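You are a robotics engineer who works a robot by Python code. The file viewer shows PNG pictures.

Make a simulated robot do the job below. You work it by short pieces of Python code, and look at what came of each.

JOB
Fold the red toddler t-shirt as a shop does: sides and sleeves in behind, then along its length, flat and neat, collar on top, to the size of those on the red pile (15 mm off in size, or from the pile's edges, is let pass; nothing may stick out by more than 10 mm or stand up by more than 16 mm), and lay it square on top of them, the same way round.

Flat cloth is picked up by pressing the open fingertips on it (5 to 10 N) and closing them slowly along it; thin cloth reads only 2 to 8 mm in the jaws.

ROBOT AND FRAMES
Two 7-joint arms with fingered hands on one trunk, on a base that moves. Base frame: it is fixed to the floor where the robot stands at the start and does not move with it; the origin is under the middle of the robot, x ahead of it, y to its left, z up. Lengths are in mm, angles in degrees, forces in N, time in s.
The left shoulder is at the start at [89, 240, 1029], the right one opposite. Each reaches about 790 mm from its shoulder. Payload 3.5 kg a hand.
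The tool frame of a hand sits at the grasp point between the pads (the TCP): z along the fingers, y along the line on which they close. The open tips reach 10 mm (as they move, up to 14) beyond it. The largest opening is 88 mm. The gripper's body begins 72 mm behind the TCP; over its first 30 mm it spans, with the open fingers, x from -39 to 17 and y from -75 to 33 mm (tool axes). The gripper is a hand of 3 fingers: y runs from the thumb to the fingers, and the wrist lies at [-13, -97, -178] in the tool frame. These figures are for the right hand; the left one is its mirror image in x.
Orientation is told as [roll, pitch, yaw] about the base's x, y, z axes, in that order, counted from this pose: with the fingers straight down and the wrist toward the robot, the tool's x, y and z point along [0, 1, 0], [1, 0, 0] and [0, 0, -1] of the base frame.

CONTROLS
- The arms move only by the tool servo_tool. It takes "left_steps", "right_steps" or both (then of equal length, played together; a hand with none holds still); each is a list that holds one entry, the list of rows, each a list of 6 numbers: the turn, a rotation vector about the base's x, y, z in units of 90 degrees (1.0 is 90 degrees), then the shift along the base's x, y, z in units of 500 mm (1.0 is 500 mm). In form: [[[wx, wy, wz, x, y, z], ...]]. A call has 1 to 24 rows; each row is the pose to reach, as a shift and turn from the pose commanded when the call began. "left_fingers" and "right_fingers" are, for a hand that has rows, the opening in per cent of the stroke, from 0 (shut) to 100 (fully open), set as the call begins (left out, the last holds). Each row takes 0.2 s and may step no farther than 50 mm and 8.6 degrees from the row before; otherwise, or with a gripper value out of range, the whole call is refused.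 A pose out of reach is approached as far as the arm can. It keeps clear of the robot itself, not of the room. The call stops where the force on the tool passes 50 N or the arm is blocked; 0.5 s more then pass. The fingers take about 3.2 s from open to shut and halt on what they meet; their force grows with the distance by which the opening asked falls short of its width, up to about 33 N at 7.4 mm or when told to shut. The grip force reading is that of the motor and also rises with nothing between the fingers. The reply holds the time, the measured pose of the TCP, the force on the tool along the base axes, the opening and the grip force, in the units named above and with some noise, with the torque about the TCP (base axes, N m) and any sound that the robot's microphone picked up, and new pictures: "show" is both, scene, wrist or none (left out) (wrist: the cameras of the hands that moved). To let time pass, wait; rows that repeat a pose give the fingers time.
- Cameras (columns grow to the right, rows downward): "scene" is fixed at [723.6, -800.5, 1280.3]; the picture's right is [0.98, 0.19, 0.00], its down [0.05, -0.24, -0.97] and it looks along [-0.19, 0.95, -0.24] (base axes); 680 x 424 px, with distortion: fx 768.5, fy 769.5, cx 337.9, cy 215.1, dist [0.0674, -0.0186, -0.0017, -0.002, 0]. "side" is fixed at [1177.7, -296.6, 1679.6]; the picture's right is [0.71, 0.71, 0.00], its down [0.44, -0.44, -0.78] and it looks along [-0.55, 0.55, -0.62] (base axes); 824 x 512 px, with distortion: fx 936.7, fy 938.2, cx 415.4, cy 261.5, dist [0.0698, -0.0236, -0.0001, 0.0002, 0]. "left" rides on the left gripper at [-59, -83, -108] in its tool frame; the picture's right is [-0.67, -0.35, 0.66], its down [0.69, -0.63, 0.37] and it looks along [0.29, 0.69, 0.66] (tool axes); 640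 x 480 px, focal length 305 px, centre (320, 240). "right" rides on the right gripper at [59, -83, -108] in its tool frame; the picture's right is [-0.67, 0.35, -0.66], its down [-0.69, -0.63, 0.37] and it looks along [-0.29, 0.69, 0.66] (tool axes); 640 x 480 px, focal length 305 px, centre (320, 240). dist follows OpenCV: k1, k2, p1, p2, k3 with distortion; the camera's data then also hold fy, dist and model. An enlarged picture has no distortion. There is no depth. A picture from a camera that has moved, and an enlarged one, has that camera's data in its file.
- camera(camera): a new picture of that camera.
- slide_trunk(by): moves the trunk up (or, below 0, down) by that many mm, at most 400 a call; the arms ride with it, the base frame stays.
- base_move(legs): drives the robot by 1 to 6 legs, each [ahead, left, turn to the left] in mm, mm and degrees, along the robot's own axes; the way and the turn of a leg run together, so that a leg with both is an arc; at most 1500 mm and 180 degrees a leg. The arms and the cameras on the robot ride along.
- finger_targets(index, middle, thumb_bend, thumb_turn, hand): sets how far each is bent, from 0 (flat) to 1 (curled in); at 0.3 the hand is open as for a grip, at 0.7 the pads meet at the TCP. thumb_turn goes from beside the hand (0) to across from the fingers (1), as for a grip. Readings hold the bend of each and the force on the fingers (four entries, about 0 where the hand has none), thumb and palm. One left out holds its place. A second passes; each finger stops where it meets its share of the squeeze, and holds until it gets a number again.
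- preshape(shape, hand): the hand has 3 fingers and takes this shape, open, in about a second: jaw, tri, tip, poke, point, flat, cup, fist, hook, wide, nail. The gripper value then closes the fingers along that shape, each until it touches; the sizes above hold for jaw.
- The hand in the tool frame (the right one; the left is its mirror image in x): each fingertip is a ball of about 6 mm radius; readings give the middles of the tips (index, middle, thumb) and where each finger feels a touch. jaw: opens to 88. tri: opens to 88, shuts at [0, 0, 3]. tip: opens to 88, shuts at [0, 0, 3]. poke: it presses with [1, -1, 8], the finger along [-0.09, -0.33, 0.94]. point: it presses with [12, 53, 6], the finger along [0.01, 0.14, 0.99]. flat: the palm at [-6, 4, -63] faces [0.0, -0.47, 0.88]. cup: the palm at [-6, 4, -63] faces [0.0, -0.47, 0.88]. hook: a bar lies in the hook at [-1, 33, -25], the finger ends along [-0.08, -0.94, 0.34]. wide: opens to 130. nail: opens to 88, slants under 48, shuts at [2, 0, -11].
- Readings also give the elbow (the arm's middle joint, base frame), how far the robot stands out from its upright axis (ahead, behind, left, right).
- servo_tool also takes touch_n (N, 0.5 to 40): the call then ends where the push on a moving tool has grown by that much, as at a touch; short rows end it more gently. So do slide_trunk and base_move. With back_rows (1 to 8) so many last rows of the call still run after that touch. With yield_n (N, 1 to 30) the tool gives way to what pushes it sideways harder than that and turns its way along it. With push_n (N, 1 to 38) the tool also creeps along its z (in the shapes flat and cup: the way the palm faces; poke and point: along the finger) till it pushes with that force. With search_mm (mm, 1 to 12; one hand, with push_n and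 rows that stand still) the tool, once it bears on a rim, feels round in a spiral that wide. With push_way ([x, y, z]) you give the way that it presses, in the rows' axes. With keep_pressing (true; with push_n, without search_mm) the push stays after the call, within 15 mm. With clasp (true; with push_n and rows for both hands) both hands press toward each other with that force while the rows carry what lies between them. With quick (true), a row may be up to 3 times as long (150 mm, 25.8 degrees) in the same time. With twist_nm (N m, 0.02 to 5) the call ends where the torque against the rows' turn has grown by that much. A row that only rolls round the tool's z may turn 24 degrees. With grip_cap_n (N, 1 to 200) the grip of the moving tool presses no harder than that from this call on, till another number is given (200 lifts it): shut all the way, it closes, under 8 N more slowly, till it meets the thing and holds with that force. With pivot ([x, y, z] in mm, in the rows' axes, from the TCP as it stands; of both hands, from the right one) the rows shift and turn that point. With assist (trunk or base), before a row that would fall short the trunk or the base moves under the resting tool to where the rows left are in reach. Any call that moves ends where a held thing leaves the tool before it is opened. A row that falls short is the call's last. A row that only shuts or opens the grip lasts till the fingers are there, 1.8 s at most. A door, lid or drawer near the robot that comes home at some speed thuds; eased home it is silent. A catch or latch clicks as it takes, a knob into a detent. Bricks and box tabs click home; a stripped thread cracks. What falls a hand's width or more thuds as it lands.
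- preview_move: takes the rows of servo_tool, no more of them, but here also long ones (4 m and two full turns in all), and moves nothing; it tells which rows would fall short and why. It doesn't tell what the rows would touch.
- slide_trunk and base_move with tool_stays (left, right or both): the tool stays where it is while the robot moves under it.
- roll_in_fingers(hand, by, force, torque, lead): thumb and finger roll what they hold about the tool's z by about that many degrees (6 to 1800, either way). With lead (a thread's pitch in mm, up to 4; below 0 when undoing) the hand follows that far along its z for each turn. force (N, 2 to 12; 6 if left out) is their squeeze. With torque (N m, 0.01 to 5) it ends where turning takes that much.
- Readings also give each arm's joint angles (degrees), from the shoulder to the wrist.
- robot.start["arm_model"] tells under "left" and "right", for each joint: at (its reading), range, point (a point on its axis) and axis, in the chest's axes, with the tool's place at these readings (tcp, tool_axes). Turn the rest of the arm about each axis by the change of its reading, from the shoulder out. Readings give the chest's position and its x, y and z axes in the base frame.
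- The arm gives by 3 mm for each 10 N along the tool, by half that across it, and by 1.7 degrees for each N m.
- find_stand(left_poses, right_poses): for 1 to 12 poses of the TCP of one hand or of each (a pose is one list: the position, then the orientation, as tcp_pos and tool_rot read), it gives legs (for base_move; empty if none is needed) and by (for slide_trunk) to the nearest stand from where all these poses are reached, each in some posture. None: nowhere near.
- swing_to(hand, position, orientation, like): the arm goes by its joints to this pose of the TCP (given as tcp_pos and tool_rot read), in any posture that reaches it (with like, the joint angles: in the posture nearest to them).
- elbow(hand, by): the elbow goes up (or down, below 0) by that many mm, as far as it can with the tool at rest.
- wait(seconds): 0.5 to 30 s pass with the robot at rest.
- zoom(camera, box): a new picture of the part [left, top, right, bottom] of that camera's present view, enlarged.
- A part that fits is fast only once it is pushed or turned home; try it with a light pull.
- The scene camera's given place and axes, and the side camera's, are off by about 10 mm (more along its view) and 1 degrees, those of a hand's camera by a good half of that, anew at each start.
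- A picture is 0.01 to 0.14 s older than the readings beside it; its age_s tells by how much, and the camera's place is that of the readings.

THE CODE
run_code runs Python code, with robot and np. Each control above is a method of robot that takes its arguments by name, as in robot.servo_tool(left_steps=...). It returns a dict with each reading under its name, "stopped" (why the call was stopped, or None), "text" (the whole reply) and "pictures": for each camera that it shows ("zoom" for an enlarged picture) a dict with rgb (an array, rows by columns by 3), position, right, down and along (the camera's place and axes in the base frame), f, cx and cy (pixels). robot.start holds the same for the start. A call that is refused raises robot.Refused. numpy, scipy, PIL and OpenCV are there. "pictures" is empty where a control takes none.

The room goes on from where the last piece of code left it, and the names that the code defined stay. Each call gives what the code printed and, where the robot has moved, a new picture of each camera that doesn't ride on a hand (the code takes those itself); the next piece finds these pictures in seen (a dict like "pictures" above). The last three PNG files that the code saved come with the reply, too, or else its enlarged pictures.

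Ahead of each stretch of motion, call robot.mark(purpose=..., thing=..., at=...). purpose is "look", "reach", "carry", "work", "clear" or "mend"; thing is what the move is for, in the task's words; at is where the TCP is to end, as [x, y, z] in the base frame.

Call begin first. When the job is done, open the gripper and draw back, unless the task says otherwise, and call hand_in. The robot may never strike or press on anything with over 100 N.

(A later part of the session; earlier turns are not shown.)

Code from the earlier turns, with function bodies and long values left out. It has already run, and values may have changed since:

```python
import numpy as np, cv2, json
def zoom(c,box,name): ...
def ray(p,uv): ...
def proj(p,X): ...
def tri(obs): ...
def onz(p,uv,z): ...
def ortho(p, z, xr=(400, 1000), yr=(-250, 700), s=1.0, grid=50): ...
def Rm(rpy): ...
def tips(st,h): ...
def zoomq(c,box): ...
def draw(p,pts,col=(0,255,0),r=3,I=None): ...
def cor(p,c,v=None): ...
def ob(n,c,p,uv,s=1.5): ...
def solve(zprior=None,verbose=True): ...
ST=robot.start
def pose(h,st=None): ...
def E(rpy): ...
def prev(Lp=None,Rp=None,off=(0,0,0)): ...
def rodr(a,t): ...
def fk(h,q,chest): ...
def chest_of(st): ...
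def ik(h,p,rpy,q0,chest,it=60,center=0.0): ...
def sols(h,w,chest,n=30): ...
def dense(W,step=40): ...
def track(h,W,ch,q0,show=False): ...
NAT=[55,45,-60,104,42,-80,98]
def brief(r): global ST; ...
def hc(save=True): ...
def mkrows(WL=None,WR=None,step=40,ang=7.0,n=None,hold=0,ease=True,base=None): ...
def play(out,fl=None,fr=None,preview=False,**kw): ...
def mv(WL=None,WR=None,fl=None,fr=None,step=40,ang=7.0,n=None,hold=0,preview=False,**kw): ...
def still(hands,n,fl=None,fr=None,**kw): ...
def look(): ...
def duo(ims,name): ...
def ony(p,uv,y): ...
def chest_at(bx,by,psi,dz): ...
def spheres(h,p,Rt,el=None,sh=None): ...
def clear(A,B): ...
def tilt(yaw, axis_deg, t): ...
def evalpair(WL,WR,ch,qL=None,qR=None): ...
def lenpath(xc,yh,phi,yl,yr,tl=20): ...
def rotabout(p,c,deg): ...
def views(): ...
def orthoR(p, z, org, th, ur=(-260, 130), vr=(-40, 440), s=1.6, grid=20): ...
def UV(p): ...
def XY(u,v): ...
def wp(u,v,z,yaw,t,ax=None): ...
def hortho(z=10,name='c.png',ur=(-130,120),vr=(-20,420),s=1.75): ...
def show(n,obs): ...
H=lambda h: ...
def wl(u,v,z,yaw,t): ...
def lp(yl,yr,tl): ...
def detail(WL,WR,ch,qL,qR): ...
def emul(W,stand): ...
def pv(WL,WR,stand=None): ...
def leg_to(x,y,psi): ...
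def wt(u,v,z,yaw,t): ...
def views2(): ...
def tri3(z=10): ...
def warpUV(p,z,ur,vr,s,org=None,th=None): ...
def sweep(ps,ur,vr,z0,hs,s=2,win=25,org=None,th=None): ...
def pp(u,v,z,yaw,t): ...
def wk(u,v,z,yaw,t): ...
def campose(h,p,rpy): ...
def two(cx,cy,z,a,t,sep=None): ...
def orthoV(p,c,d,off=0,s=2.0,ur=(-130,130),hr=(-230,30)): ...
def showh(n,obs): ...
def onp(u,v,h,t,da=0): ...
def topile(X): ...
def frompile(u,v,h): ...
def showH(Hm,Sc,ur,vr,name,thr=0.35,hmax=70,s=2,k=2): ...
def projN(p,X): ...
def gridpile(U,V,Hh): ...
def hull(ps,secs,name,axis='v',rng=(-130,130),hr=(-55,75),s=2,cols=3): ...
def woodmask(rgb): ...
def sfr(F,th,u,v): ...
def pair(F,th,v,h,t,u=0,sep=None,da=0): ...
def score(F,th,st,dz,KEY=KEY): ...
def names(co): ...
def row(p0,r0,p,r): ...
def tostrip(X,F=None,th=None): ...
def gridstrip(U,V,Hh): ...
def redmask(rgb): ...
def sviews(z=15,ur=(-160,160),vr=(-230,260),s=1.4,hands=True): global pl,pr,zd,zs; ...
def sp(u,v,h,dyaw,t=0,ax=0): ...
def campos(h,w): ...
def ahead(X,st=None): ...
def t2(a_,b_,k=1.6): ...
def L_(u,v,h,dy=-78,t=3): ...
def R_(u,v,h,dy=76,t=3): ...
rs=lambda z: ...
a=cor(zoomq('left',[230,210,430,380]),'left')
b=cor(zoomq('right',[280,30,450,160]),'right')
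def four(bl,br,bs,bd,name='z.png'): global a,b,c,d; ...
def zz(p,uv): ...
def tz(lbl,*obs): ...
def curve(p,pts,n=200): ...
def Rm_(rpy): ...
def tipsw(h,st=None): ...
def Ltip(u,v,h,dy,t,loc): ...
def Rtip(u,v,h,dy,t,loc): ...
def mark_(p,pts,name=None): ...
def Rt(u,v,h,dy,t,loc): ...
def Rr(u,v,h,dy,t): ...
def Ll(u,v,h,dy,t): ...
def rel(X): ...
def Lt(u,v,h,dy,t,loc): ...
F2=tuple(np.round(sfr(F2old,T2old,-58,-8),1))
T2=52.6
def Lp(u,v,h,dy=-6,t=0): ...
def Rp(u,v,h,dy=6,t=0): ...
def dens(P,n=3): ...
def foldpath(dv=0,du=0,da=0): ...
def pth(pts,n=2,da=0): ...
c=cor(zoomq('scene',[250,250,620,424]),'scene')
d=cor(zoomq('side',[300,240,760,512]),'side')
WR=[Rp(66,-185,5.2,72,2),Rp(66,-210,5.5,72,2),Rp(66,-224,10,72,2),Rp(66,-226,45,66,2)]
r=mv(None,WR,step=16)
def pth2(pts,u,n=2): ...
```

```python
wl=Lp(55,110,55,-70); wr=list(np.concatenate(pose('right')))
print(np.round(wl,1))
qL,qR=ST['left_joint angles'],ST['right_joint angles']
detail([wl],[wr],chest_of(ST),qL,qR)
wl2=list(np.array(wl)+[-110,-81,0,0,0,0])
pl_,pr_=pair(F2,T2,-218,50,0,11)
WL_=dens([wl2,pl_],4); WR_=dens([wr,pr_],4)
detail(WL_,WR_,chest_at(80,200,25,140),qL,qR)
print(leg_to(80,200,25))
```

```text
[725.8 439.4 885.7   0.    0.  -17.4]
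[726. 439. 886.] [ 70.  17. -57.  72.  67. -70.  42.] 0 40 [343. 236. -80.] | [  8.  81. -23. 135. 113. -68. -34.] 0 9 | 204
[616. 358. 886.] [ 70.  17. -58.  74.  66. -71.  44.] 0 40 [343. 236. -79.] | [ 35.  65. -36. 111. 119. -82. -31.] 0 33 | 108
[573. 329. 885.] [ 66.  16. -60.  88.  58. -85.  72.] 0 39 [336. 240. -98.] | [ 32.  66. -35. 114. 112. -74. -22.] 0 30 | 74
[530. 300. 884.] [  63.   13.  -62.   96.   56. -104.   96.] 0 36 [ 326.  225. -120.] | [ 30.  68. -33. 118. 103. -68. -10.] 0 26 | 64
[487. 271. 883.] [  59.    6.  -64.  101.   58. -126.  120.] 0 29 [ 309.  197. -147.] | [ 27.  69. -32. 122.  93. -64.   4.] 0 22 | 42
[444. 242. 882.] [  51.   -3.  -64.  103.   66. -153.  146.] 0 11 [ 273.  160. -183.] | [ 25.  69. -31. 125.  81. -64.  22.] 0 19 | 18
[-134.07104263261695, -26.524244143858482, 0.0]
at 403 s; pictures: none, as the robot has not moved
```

```python
print(NAT)
WL_,WR_=pth2([(-218,50,0),(-218,0,0),(-205,60,8),(-160,130,15)],11,1)
detail(WL_,WR_,chest_at(80,200,25,140),NAT,NAT)
print([ (j['range']) for j in robot.start['arm_model']['left']['joints']] if 'joints' in robot.start['arm_model']['left'] else robot.start['arm_model']['left'])
```

```text
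[55, 45, -60, 104, 42, -80, 98]
[444. 242. 882.] [  51.   -4.  -64.  103.   66. -153.  145.] 0 11 [ 272.  160. -184.] | [ 57.  84. -73. 127.  71. -38.  30.] 0 17 | 18
[444. 242. 832.] [  56.    1.  -74.   98.   60. -136.  144.] 0 24 [ 290.  174. -168.] | [ 51.  78. -74. 121.  62. -35.  31.] 0 23 | 18
[452. 252. 892.] [  65.    6.  -67.  104.   80. -138.  149.] 0 23 [ 322.  187. -120.] | [ 66.  80. -77. 122.  87. -48.  28.] 0 22 | 18
[480. 288. 962.] [  74.   14.  -58.  104.   95. -134.  143.] 0 29 [347. 215. -63.] | [ 81.  73. -77. 112. 111. -65.  27.] 0 32 | 18
{'at': [-18.64, 91.18, 79.7, 120.45, 137.29, -115.68, 68.25], 'range': [[-66.0, 170.0], [-23.0, 147.0], [-147.0, 147.0], [2.0, 144.0], [-164.0, 164.0], [-164.0, 164.0], [-172.0, 172.0]], 'point': [[36.4, 171.5, 0.7], [30.0, 238.6, 1.8], [22.0, 328.5, 5.0], [16.8, 538.6, 38.0], [62.6, 518.2, 119.8], [149.9, 421.8, 264.3], [194.3, 421.8, 231.9]], 'axis': [[0.0013, -0.9549, -0.2969], [0.9485, 0.0953, -0.3022], [0.0887, -0.9954, -0.0356], [0.8788, 0.095, -0.4677], [-0.4492, 0.4958, -0.7433], [-0.8785, -0.3195, -0.3552], [-0.8079, 0.0008, 0.5893]], 'slides': [False, False, False, False, False, False, False], 'tcp': [294.3, 409.0, 122.3], 'tool_axes': [[0.0014, 1.0, 0.0005], [0.9569, -0.0015, 0.2905], [0.2905, 0.0001, -0.9569]], 'A': array([[ 0.00130001, -0.95490701, -0.29690218],
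       [ 0.94847194,  0.09529718, -0.30219106],
       [ 0.08870194, -0.99542179, -0.03560078],
       [ 0.87877463,  0.09499726, -0.4676865 ],
       [-0.44917908,  0.4957769 , -0.74326538],
       [-0.87849581, -0.31949848, -0.35519831],
       [-0.80790907,  0.00080001,  0.58930662]]), 'Pn': array([[ 36.4, 171.5,   0.7],
       [ 30. , 238.6,   1.8],
       [ 22. , 328.5,   5. ],
       [ 16.8, 538.6,  38. ],
       [ 62.6, 518.2, 119.8],
       [149.9, 421.8, 264.3],
       [194.3, 421.8, 231.9]]), 'rg': array([[ -66.,  170.],
       [ -23.,  147.],
       [-147.,  147.],
       [   2.,  144.],
       [-164.,  164.],
       [-164.,  164.],
       [-172.,  172.]])}
at 403 s; pictures: none, as the robot has not moved
```

```python
res=[]
for x in (40,60,80):
  for y in (170,200,230,260):
    for psi in (20,25,30):
        e=evalpair(WL_,WR_,chest_at(x,y,psi,140)); res.append((e[1],e[0],x,y,psi))
res.sort(reverse=True); print(res[:14])
```

```text
[(26, 0, 40, 170, 25), (22, 0, 40, 200, 25), (22, 0, 40, 170, 30), (21, 0, 60, 170, 25), (20, 0, 40, 170, 20), (19, 0, 60, 200, 25), (19, 0, 60, 170, 30), (19, 0, 40, 230, 20), (19, 0, 40, 200, 20), (18, 0, 60, 200, 30), (18, 0, 40, 200, 30), (17, 0, 40, 230, 25), (16, 0, 60, 230, 25), (15, 0, 80, 170, 30)]
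at 403 s; pictures: none, as the robot has not moved
```

```python
pl_,pr_=pair(F2,T2,-216,48,0,11)
robot.mark(purpose='reach',thing='hem of the red toddler t-shirt',at=[float(x) for x in pl_[:3]])
r=mv([Lp(61,121,18,-80),Lp(45,95,58,-62)],None,step=30)
r=robot.base_move(legs=[leg_to(62,175,25)],tool_stays='right');brief(r)
print(ST['robot x, y, heading'])
Q=look()
sviews(z=12,ur=(-160,160),vr=(-260,230))
```

```text
Traceback (most recent call last):
  File "code232", line 3, in <module>
    r=mv([Lp(61,121,18,-80),Lp(45,95,58,-62)],None,step=30)
  File "code17", line 39, in mv
    return play(mkrows(WL,WR,step,ang,n,hold),fl,fr,preview,**kw)
  File "code17", line 33, in play
    r=robot.servo_tool(**a);brief(r)
Refused: row 3 steps farther than a row can; nothing moved
at 403 s; pictures: scene, side
```

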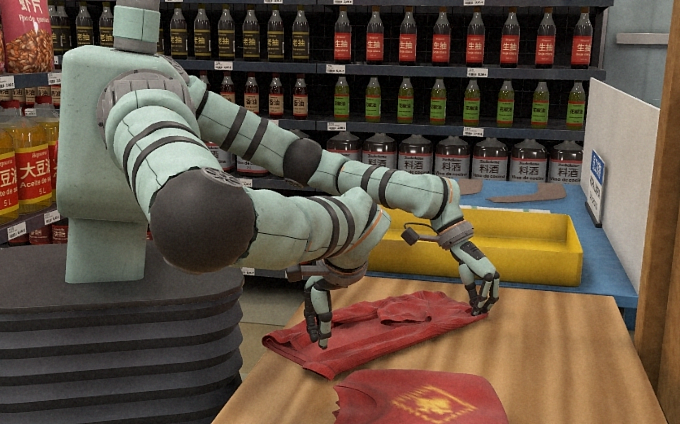

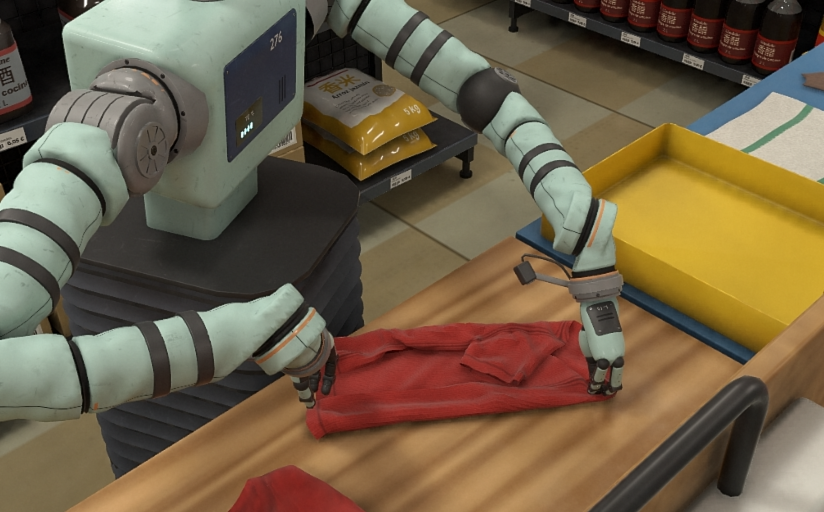

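```python
r=mv([Lp(61,121,18,-80),Lp(45,95,58,-66)],None,step=30,ang=5.0)
r=robot.base_move(legs=[leg_to(62,175,25)],tool_stays='right');brief(r)
print(ST['robot x, y, heading'])
Q=look()
sviews(z=12,ur=(-160,160),vr=(-260,230))
```

```text
t 403.8 stopped: None
left [708.8, 433.8, 886.7] [0.0, -0.1, -13.3] F [0.9, -1.2, 0.3] w 0.0 g 3.2 ff [0.0, 0.0, 0.0, 0.0, 0.0, 0.1] q [ 69.  19. -59.  81.  64. -75.  54.]
right [530.5, 165.8, 875.0] [0.1, 2.2, 118.9] F [0.0, 1.7, 0.9] w 13.4 g 0.1 ff [0.0, 0.0, 0.1, 0.0, 0.0, 0.1] q [  8.  83. -24. 136. 114. -66. -35.]
  > left joints allow a turn about the tool's z of: [70.0, -90.0]
t 408.2 stopped: None
left [579.0, 327.8, 886.5] [0.0, 0.0, -13.4] F [0.2, -0.8, 0.3] w 0.0 g 2.7 ff [0.0, 0.1, 0.0, 0.0, 0.1, 0.0] q [ 69.  19. -59.  81.  64. -75.  55.]
right [529.7, 165.3, 875.0] [0.3, 2.1, 118.5] F [1.4, -0.7, 1.0] w 13.4 g 0.1 ff [0.0, 0.0, 0.0, 0.0, 0.0, 0.0] q [ 41.  61. -39. 105. 120. -83. -30.]
[59.0, 174.7, 25.0]
at 408 s; pictures: scene, side, tips.png, hands.png, o.png
```

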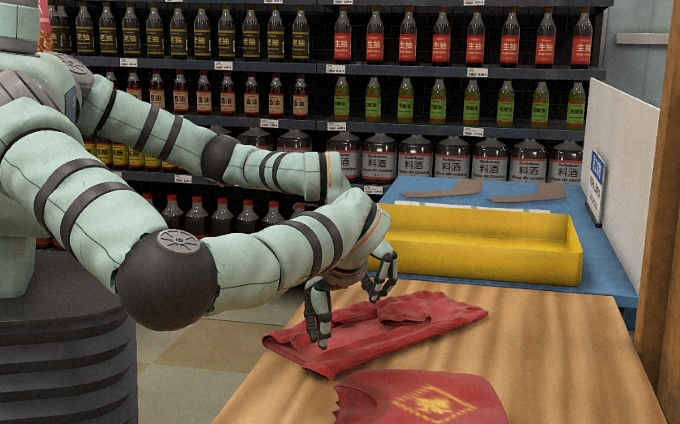

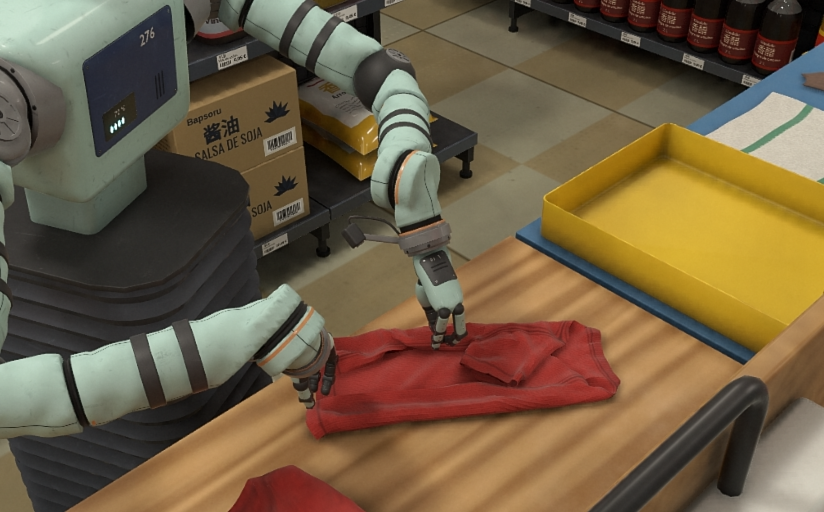

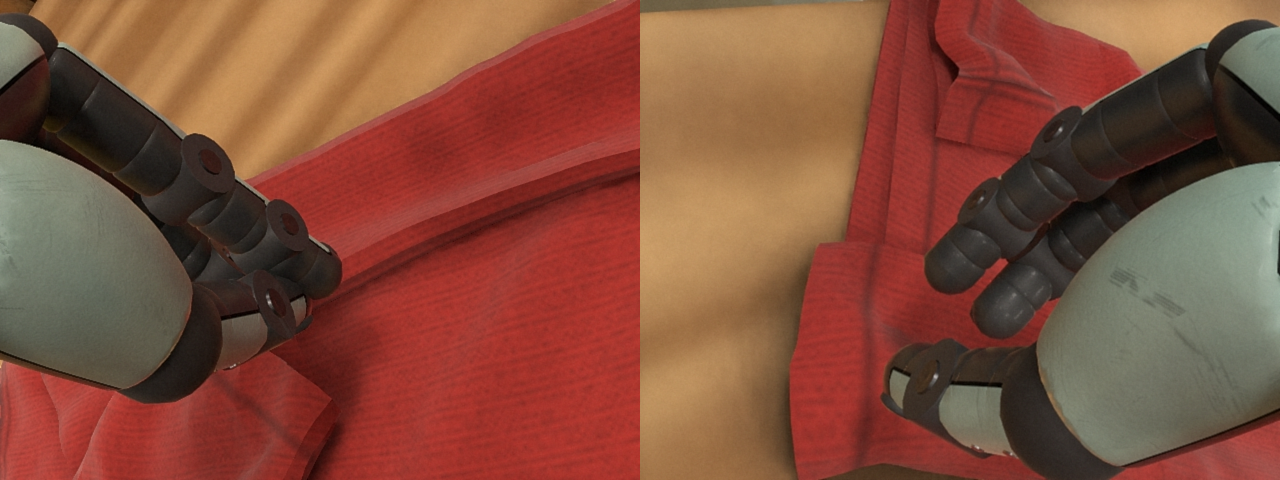

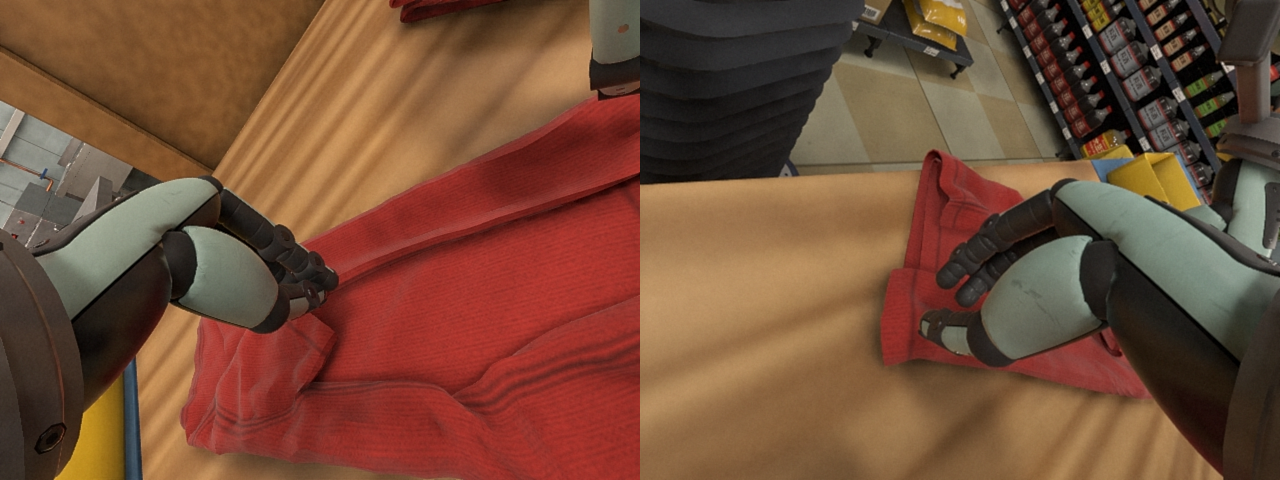

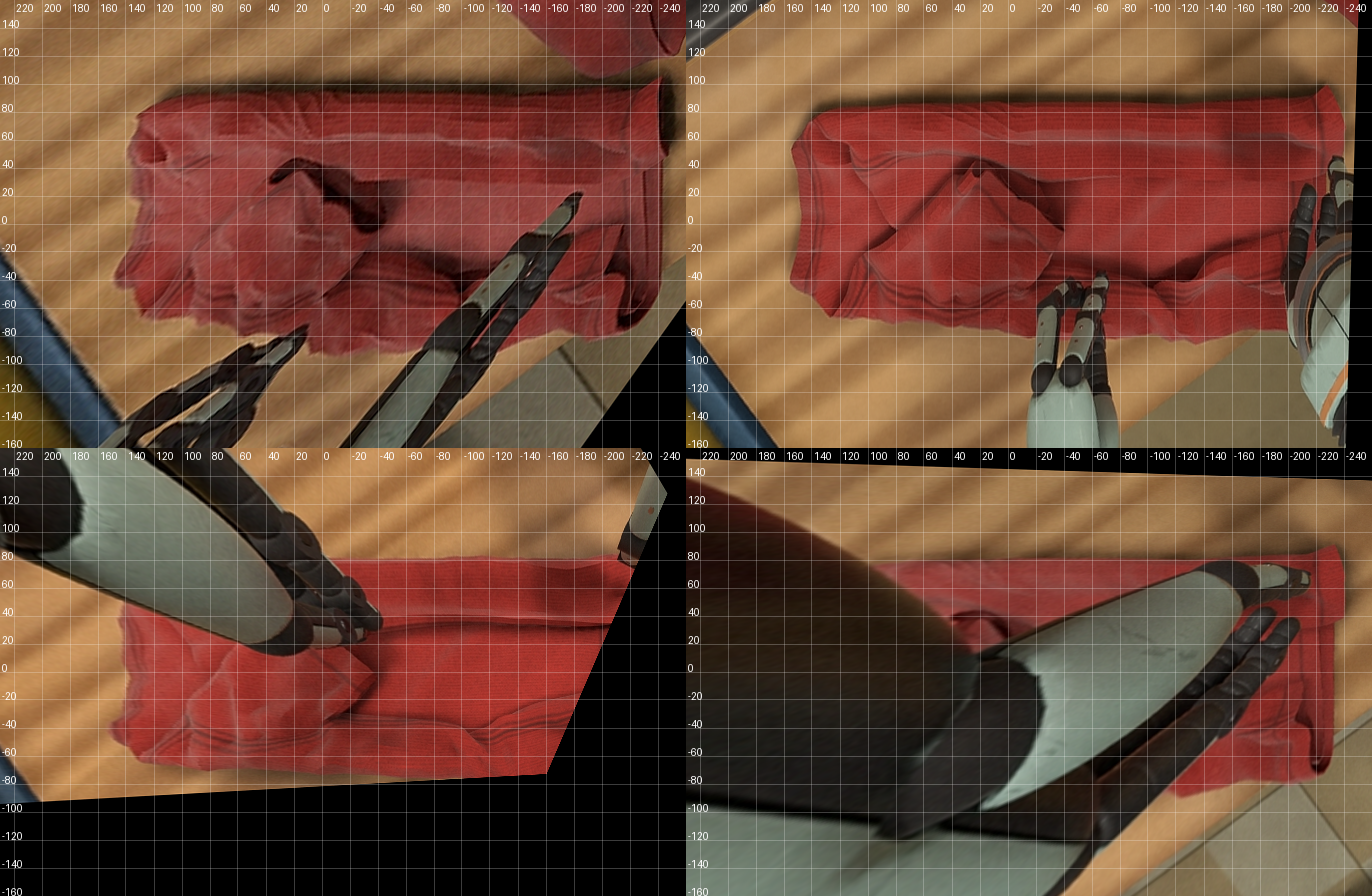

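```python
pl_=Ll(-48,-216,46,-24,0); pr_=Rr(71,-222,46,20,0)
qL,qR=ST['left_joint angles'],ST['right_joint angles']
cl=list(np.concatenate(pose('left'))); cr=list(np.concatenate(pose('right')))
ml=Ll(-25,-125,55,-48,0); mr=Rr(72,-226,48,42,0)
detail(dens([cl,ml,pl_],2),dens([cr,mr,pr_],2),chest_of(ST),qL,qR)
mv([ml,pl_],[mr,pr_],step=35,ang=6,preview=True)
```

```text
[579. 328. 886.] [ 69.  19. -59.  80.  64. -74.  54.] 0 42 [342. 247. -83.] | [ 41.  60. -40. 104. 120. -84. -30.] 0 40 | 84
[549. 315. 886.] [ 66.  19. -61.  89.  59. -85.  73.] 0 42 [337. 252. -95.] | [ 38.  62. -38. 108. 112. -76. -21.] 0 36 | 77
[520. 301. 886.] [ 64.  17. -62.  96.  58. -99.  92.] 0 40 [ 332.  248. -108.] | [ 35.  65. -36. 113. 103. -68. -10.] 0 31 | 71
[483. 272. 882.] [  61.   11.  -63.  101.   59. -119.  115.] 0 34 [ 319.  221. -133.] | [ 33.  66. -37. 117.  92. -64.   5.] 0 27 | 49
[446. 243. 878.] [  61.    5.  -68.  102.   69. -140.  144.] 0 24 [ 311.  190. -142.] | [ 32.  65. -37. 120.  81. -64.  22.] 0 24 | 18
every row is in reach
left fingertips at the last pose, as now bent (base frame): [[451.0, 238.0, 874.0], [443.0, 254.0, 874.0], [444.0, 244.0, 877.0]]
right fingertips at the last pose, as now bent (base frame): [[535.0, 179.0, 875.0], [549.0, 175.0, 875.0], [533.0, 153.0, 875.0]]
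at 408 s; pictures: scene, side
```

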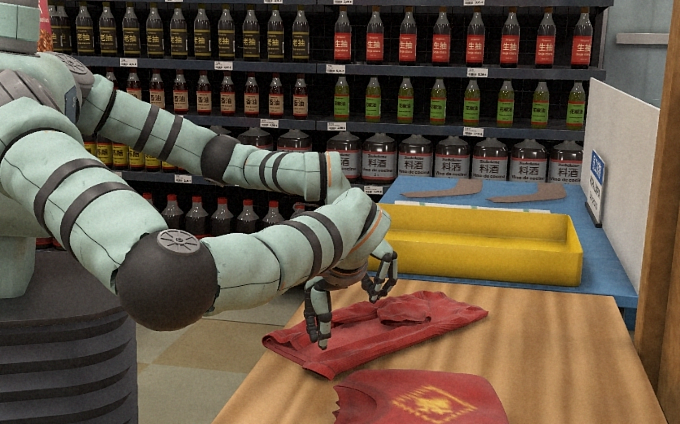

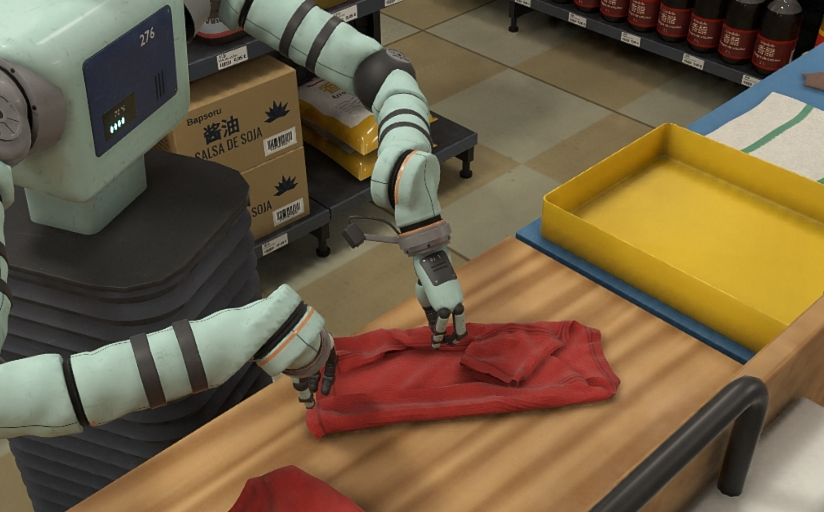

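```python
four([160,280,640,480],[220,130,520,400],[250,270,500,390],[300,300,630,445])
```

```text
at 408 s; pictures: z.png
```

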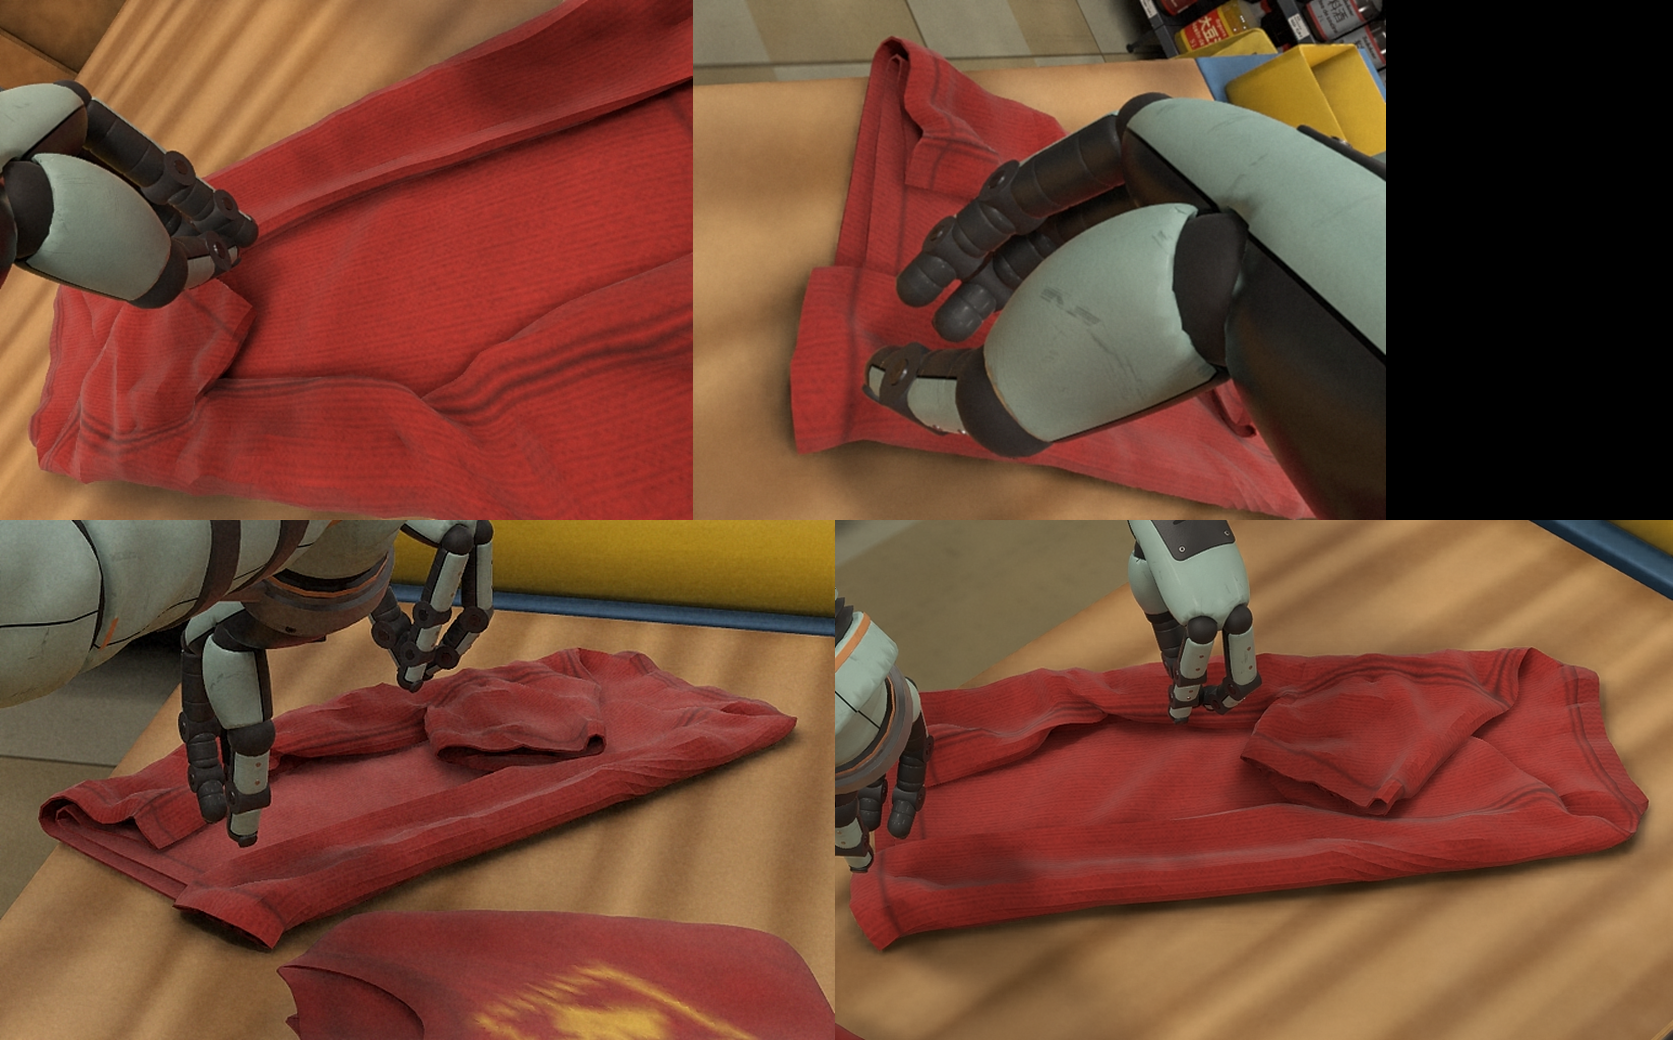

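```python
tz('cuff near corner',(a,(250,308)),(c,(437,235)),(d,(1243-835,757-520)))
tz('cuff far corner',(c,(603,226)),(d,(1385-835,806-520)))
tz('R hem corner',(b,(803-693,452)),(c,(274,428)),(d,(884-835,950-520)))
tz('R flap hem inner',(b,(811-693,268)),(c,(174,386)))
tz('L hem corner top',(b,(890-693,37)),(c,(47,281)))
tz('L flap hem inner',(b,(905-693,184)),(c,(157,329)))
tz('R neck pt',(c,(797,198)),(d,(1648-835,800-520)))
tz('L neck pt',(c,(645,134)),(d,(1598-835,672-520)),(a,(30,430)))
tz('L shoulder',(c,(580,129)),(d,(1530-835,648-520)))
tz('kink',(a,(422,395)),(c,(283,226)),(d,(1112-835,716-520)))
```

```text
cuff near corner [ -2.6 -38.9  12.7] [2.5, 2.5, 0.6]
cuff far corner [43.3 24.8 13.9] [1.3, 1.3]
R hem corner [  89.3 -225.8    0.6] [0.1, 0.3, 0.4]
R flap hem inner [  35.5 -235.3    3.3] [0.6, 0.6]
L hem corner top [ -61.8 -229.2   18.8] [1.0, 1.0]
L flap hem inner [ -11.3 -205.5    5.4] [0.3, 0.3]
R neck pt [ 52.5 159.1   2.6] [6.2, 6.2]
L neck pt [-43.9 158.2   7.8] [1.0, 1.7, 0.9]
L shoulder [-62.4 126.1  13.2] [1.3, 1.3]
kink [ -42.2 -103.7   16.4] [2.8, 2.8, 3.4]
at 408 s; pictures: none, as the robot has not moved
```

```python
r=mv([ml,pl_],[mr,pr_],fl=55,fr=50,step=32,ang=5.5)
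Q=look()
print(tipsw('left'),tipsw('right'))
sviews(z=6,ur=(-130,130),vr=(-290,-120),s=2.6)
```

```text
t 410.8 stopped: None
left [446.4, 242.9, 877.6] [-0.1, -0.2, 28.7] F [0.9, 0.2, 1.3] w 48.6 g 0.0 ff [0.0, 0.1, 0.0, 0.0, 0.1, 0.0] q [  52.    1.  -62.  102.   62. -144.  137.]
right [536.7, 165.7, 877.4] [0.2, 0.0, 72.7] F [1.1, -0.1, 0.9] w 43.2 g 0.1 ff [0.0, 0.1, 0.0, 0.0, 0.1, 0.1] q [ 32.  66. -36. 121.  82. -64.  22.]
  > left joints allow a turn about the tool's z of: [250.0, -10.0]
  > right joints allow a turn about the tool's z of: [80.0, -260.0]
[[ -30.6 -190.4   51.9]
 [ -42.8 -183.7   52.8]
 [ -59.4 -244.1   53.8]] [[  56.7 -197.4   53.2]
 [  71.1 -192.4   52.7]
 [  81.  -249.4   53. ]]
at 411 s; pictures: scene, side, tips.png, hands.png, o.png
```

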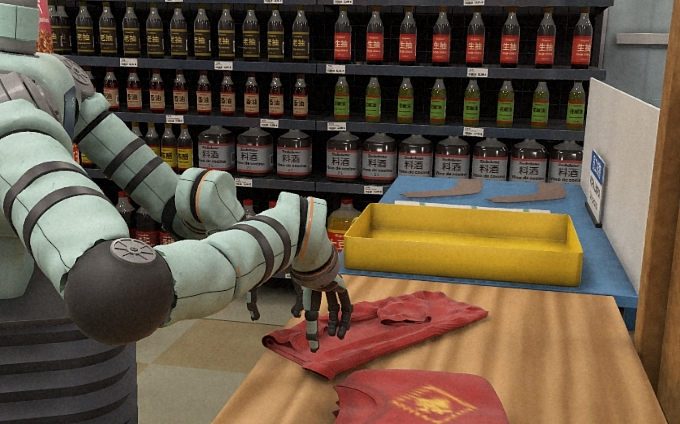

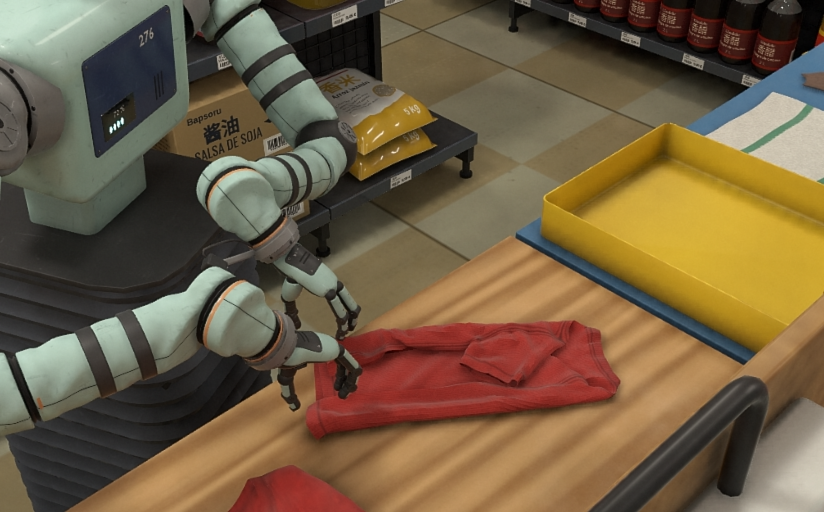

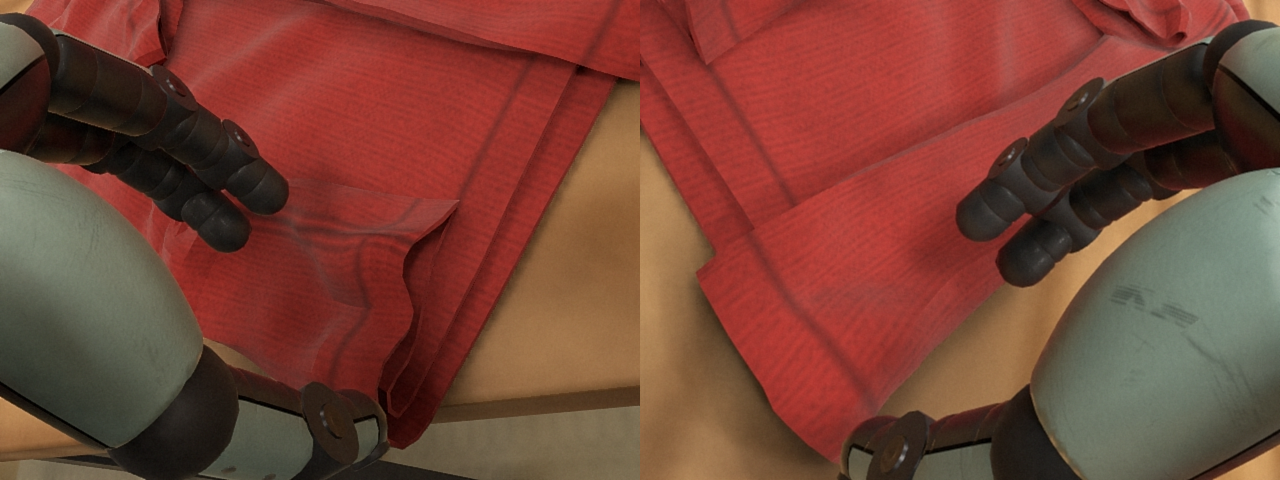

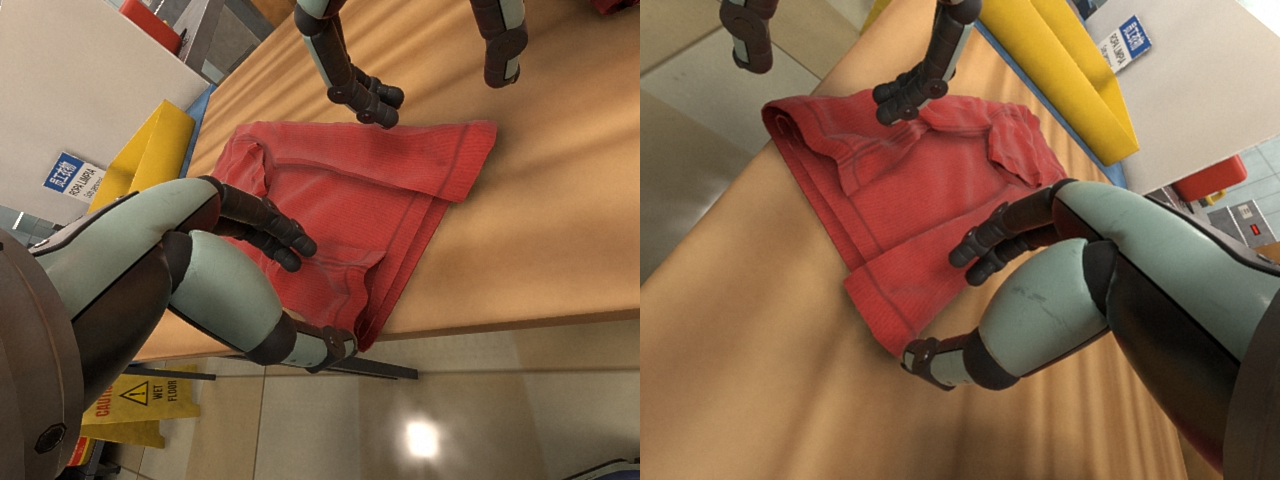

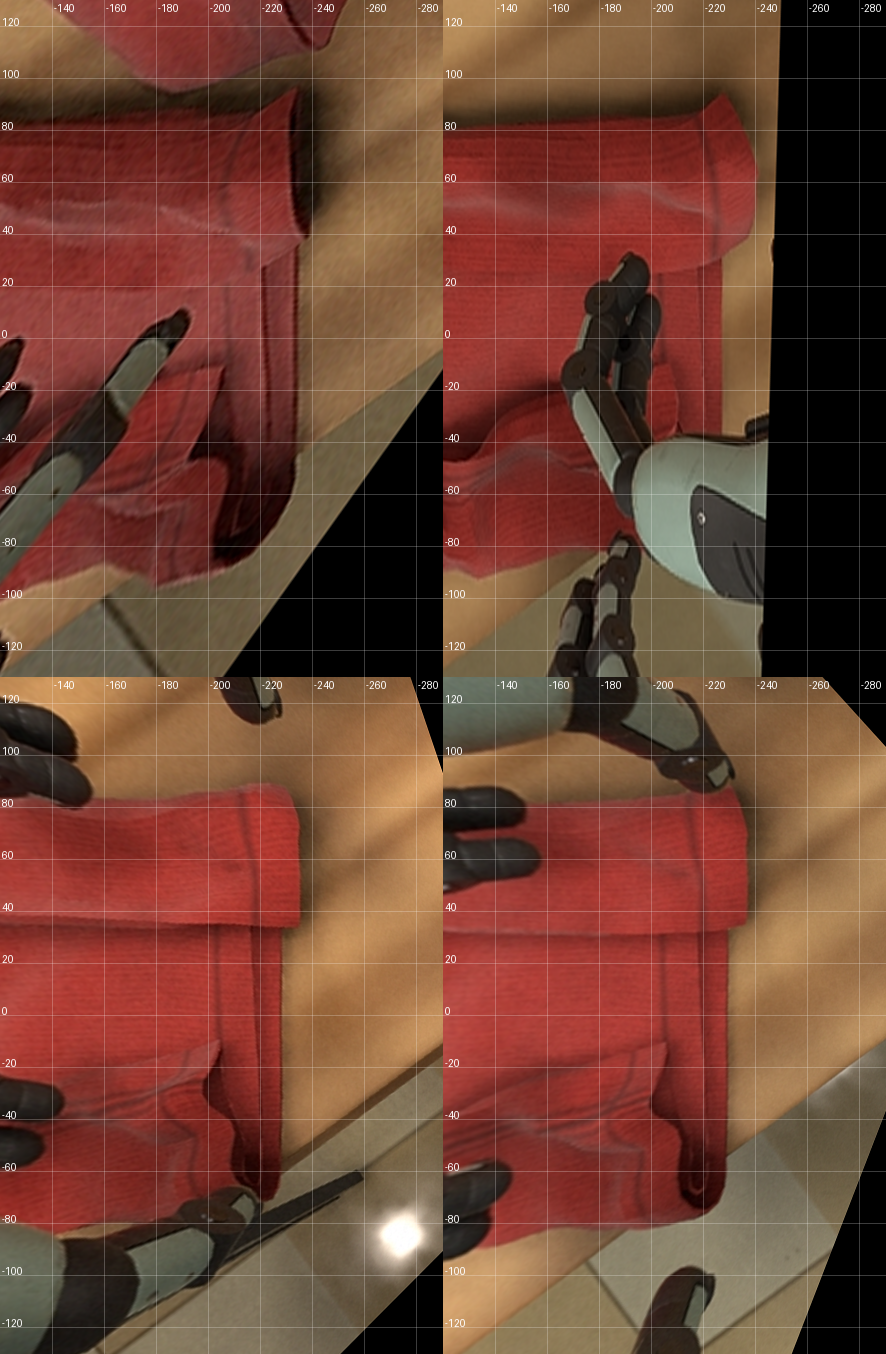

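```python
import linecache,re
ks=sorted([k for k in linecache.cache if re.match(r'code\d+$',k)],key=lambda s:int(s[4:]))
print(len(ks),ks[:3],ks[-3:])
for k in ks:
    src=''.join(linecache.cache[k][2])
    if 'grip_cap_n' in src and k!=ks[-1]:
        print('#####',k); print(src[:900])
```

```text
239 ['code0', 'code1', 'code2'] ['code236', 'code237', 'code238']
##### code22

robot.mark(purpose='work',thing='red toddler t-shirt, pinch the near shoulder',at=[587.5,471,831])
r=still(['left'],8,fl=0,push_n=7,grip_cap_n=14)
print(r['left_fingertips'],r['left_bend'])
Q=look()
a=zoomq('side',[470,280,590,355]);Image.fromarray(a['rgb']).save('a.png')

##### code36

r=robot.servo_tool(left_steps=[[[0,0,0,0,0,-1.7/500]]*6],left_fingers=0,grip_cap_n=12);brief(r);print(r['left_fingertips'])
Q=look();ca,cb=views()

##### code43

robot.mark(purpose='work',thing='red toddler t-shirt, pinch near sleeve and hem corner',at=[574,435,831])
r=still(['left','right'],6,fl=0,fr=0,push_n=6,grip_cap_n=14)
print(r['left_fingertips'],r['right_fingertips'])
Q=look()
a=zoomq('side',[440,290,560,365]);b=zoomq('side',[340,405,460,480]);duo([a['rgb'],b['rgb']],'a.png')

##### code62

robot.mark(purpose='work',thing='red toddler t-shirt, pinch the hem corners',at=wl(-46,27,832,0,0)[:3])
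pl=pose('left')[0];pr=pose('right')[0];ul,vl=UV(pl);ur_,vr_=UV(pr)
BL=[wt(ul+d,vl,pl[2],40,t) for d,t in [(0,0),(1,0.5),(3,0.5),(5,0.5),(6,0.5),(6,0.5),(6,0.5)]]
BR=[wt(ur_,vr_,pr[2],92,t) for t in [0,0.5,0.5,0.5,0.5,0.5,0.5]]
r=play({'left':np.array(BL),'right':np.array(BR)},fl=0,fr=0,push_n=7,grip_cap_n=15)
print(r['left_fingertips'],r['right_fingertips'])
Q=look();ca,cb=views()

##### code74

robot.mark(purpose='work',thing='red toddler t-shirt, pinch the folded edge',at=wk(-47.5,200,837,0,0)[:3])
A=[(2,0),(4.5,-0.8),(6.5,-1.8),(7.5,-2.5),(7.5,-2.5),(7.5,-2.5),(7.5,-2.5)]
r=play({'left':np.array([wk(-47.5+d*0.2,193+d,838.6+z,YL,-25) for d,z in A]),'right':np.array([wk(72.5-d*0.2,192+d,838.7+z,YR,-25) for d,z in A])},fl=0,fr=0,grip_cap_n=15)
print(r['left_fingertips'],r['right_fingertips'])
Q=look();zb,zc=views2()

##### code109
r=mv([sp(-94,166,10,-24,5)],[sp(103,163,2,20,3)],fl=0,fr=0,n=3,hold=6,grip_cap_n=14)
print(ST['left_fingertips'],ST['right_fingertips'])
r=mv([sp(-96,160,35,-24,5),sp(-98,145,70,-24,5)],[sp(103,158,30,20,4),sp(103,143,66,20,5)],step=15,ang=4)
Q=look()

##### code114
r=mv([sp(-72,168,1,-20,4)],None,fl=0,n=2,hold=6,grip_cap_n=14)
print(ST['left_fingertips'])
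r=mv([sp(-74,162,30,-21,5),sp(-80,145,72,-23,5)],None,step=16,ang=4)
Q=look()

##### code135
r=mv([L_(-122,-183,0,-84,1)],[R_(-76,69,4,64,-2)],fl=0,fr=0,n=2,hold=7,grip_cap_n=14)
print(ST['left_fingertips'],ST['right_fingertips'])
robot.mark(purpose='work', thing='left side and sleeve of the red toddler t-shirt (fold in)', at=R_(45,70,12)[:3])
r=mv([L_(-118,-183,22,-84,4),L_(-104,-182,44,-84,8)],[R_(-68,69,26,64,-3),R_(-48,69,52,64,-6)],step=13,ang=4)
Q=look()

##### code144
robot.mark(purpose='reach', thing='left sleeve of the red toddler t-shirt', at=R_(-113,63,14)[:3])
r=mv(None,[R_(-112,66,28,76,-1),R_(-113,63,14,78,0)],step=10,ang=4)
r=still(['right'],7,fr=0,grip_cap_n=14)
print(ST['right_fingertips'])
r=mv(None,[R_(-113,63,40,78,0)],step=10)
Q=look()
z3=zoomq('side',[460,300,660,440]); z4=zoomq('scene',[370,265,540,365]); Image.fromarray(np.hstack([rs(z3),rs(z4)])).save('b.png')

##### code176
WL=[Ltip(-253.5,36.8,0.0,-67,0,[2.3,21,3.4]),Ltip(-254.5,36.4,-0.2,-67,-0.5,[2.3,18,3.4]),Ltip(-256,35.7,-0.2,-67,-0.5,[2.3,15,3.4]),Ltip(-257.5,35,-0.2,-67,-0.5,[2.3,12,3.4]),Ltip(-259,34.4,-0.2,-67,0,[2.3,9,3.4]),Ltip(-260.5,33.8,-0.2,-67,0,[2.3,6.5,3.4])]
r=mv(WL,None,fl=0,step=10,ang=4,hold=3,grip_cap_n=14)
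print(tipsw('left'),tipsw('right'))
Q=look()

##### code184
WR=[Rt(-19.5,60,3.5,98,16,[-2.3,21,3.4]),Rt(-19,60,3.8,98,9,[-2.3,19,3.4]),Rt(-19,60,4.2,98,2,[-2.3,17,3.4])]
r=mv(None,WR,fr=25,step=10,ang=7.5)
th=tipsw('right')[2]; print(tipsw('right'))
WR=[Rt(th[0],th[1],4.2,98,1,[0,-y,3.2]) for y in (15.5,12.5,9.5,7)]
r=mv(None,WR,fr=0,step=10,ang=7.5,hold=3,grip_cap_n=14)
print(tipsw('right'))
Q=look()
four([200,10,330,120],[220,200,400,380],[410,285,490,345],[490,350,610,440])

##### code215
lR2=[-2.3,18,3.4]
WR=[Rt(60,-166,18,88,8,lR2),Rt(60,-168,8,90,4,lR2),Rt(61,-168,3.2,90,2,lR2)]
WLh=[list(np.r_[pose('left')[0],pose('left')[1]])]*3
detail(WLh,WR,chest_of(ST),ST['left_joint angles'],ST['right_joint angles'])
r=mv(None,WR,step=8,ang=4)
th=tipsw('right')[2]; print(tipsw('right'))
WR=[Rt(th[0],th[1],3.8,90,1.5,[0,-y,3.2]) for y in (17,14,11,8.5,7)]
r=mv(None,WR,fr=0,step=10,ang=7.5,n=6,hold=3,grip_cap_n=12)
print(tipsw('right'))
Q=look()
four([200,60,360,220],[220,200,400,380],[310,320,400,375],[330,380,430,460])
at 411 s; pictures: none, as the robot has not moved
```

```python
pl_=Ll(-46.5,-214,0.0,-24,-2); pr_=Rr(72.5,-221,0.0,20,-2)
robot.mark(purpose='reach',thing='hem of the red toddler t-shirt',at=[float(x) for x in pl_[:3]])
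r=mv([Ll(-46.5,-214,12,-24,-2),pl_],[Rr(72.5,-221,12,20,-2),pr_],step=12,ang=4,hold=1)
Q=look()
print(tipsw('left'),tipsw('right'))
```

```text
t 412.3 stopped: None
left [448.2, 244.0, 832.6] [0.1, -2.1, 28.6] F [0.4, -1.5, 4.1] w 48.6 g 0.0 ff [0.0, 0.0, 0.0, 0.0, 0.0, 0.0] q [  54.    4.  -70.   98.   54. -131.  135.]
right [538.5, 165.7, 832.5] [-0.2, -2.0, 72.6] F [1.5, -0.3, 3.5] w 44.2 g 0.1 ff [0.1, 0.1, 0.1, 0.0, 0.0, 0.0] q [ 26.  62. -37. 116.  75. -58.  16.]
  > left joints allow a turn about the tool's z of: [90.0, -20.0]
  > right joints allow a turn about the tool's z of: [80.0, -250.0]
[[ -29.7 -188.4    7.9]
 [ -42.  -181.6    8.9]
 [ -58.7 -242.1    7.8]] [[  58.1 -196.2    9.3]
 [  72.6 -191.2    8.8]
 [  82.4 -248.2    7.1]]
at 412 s; pictures: scene, side, tips.png, hands.png
```

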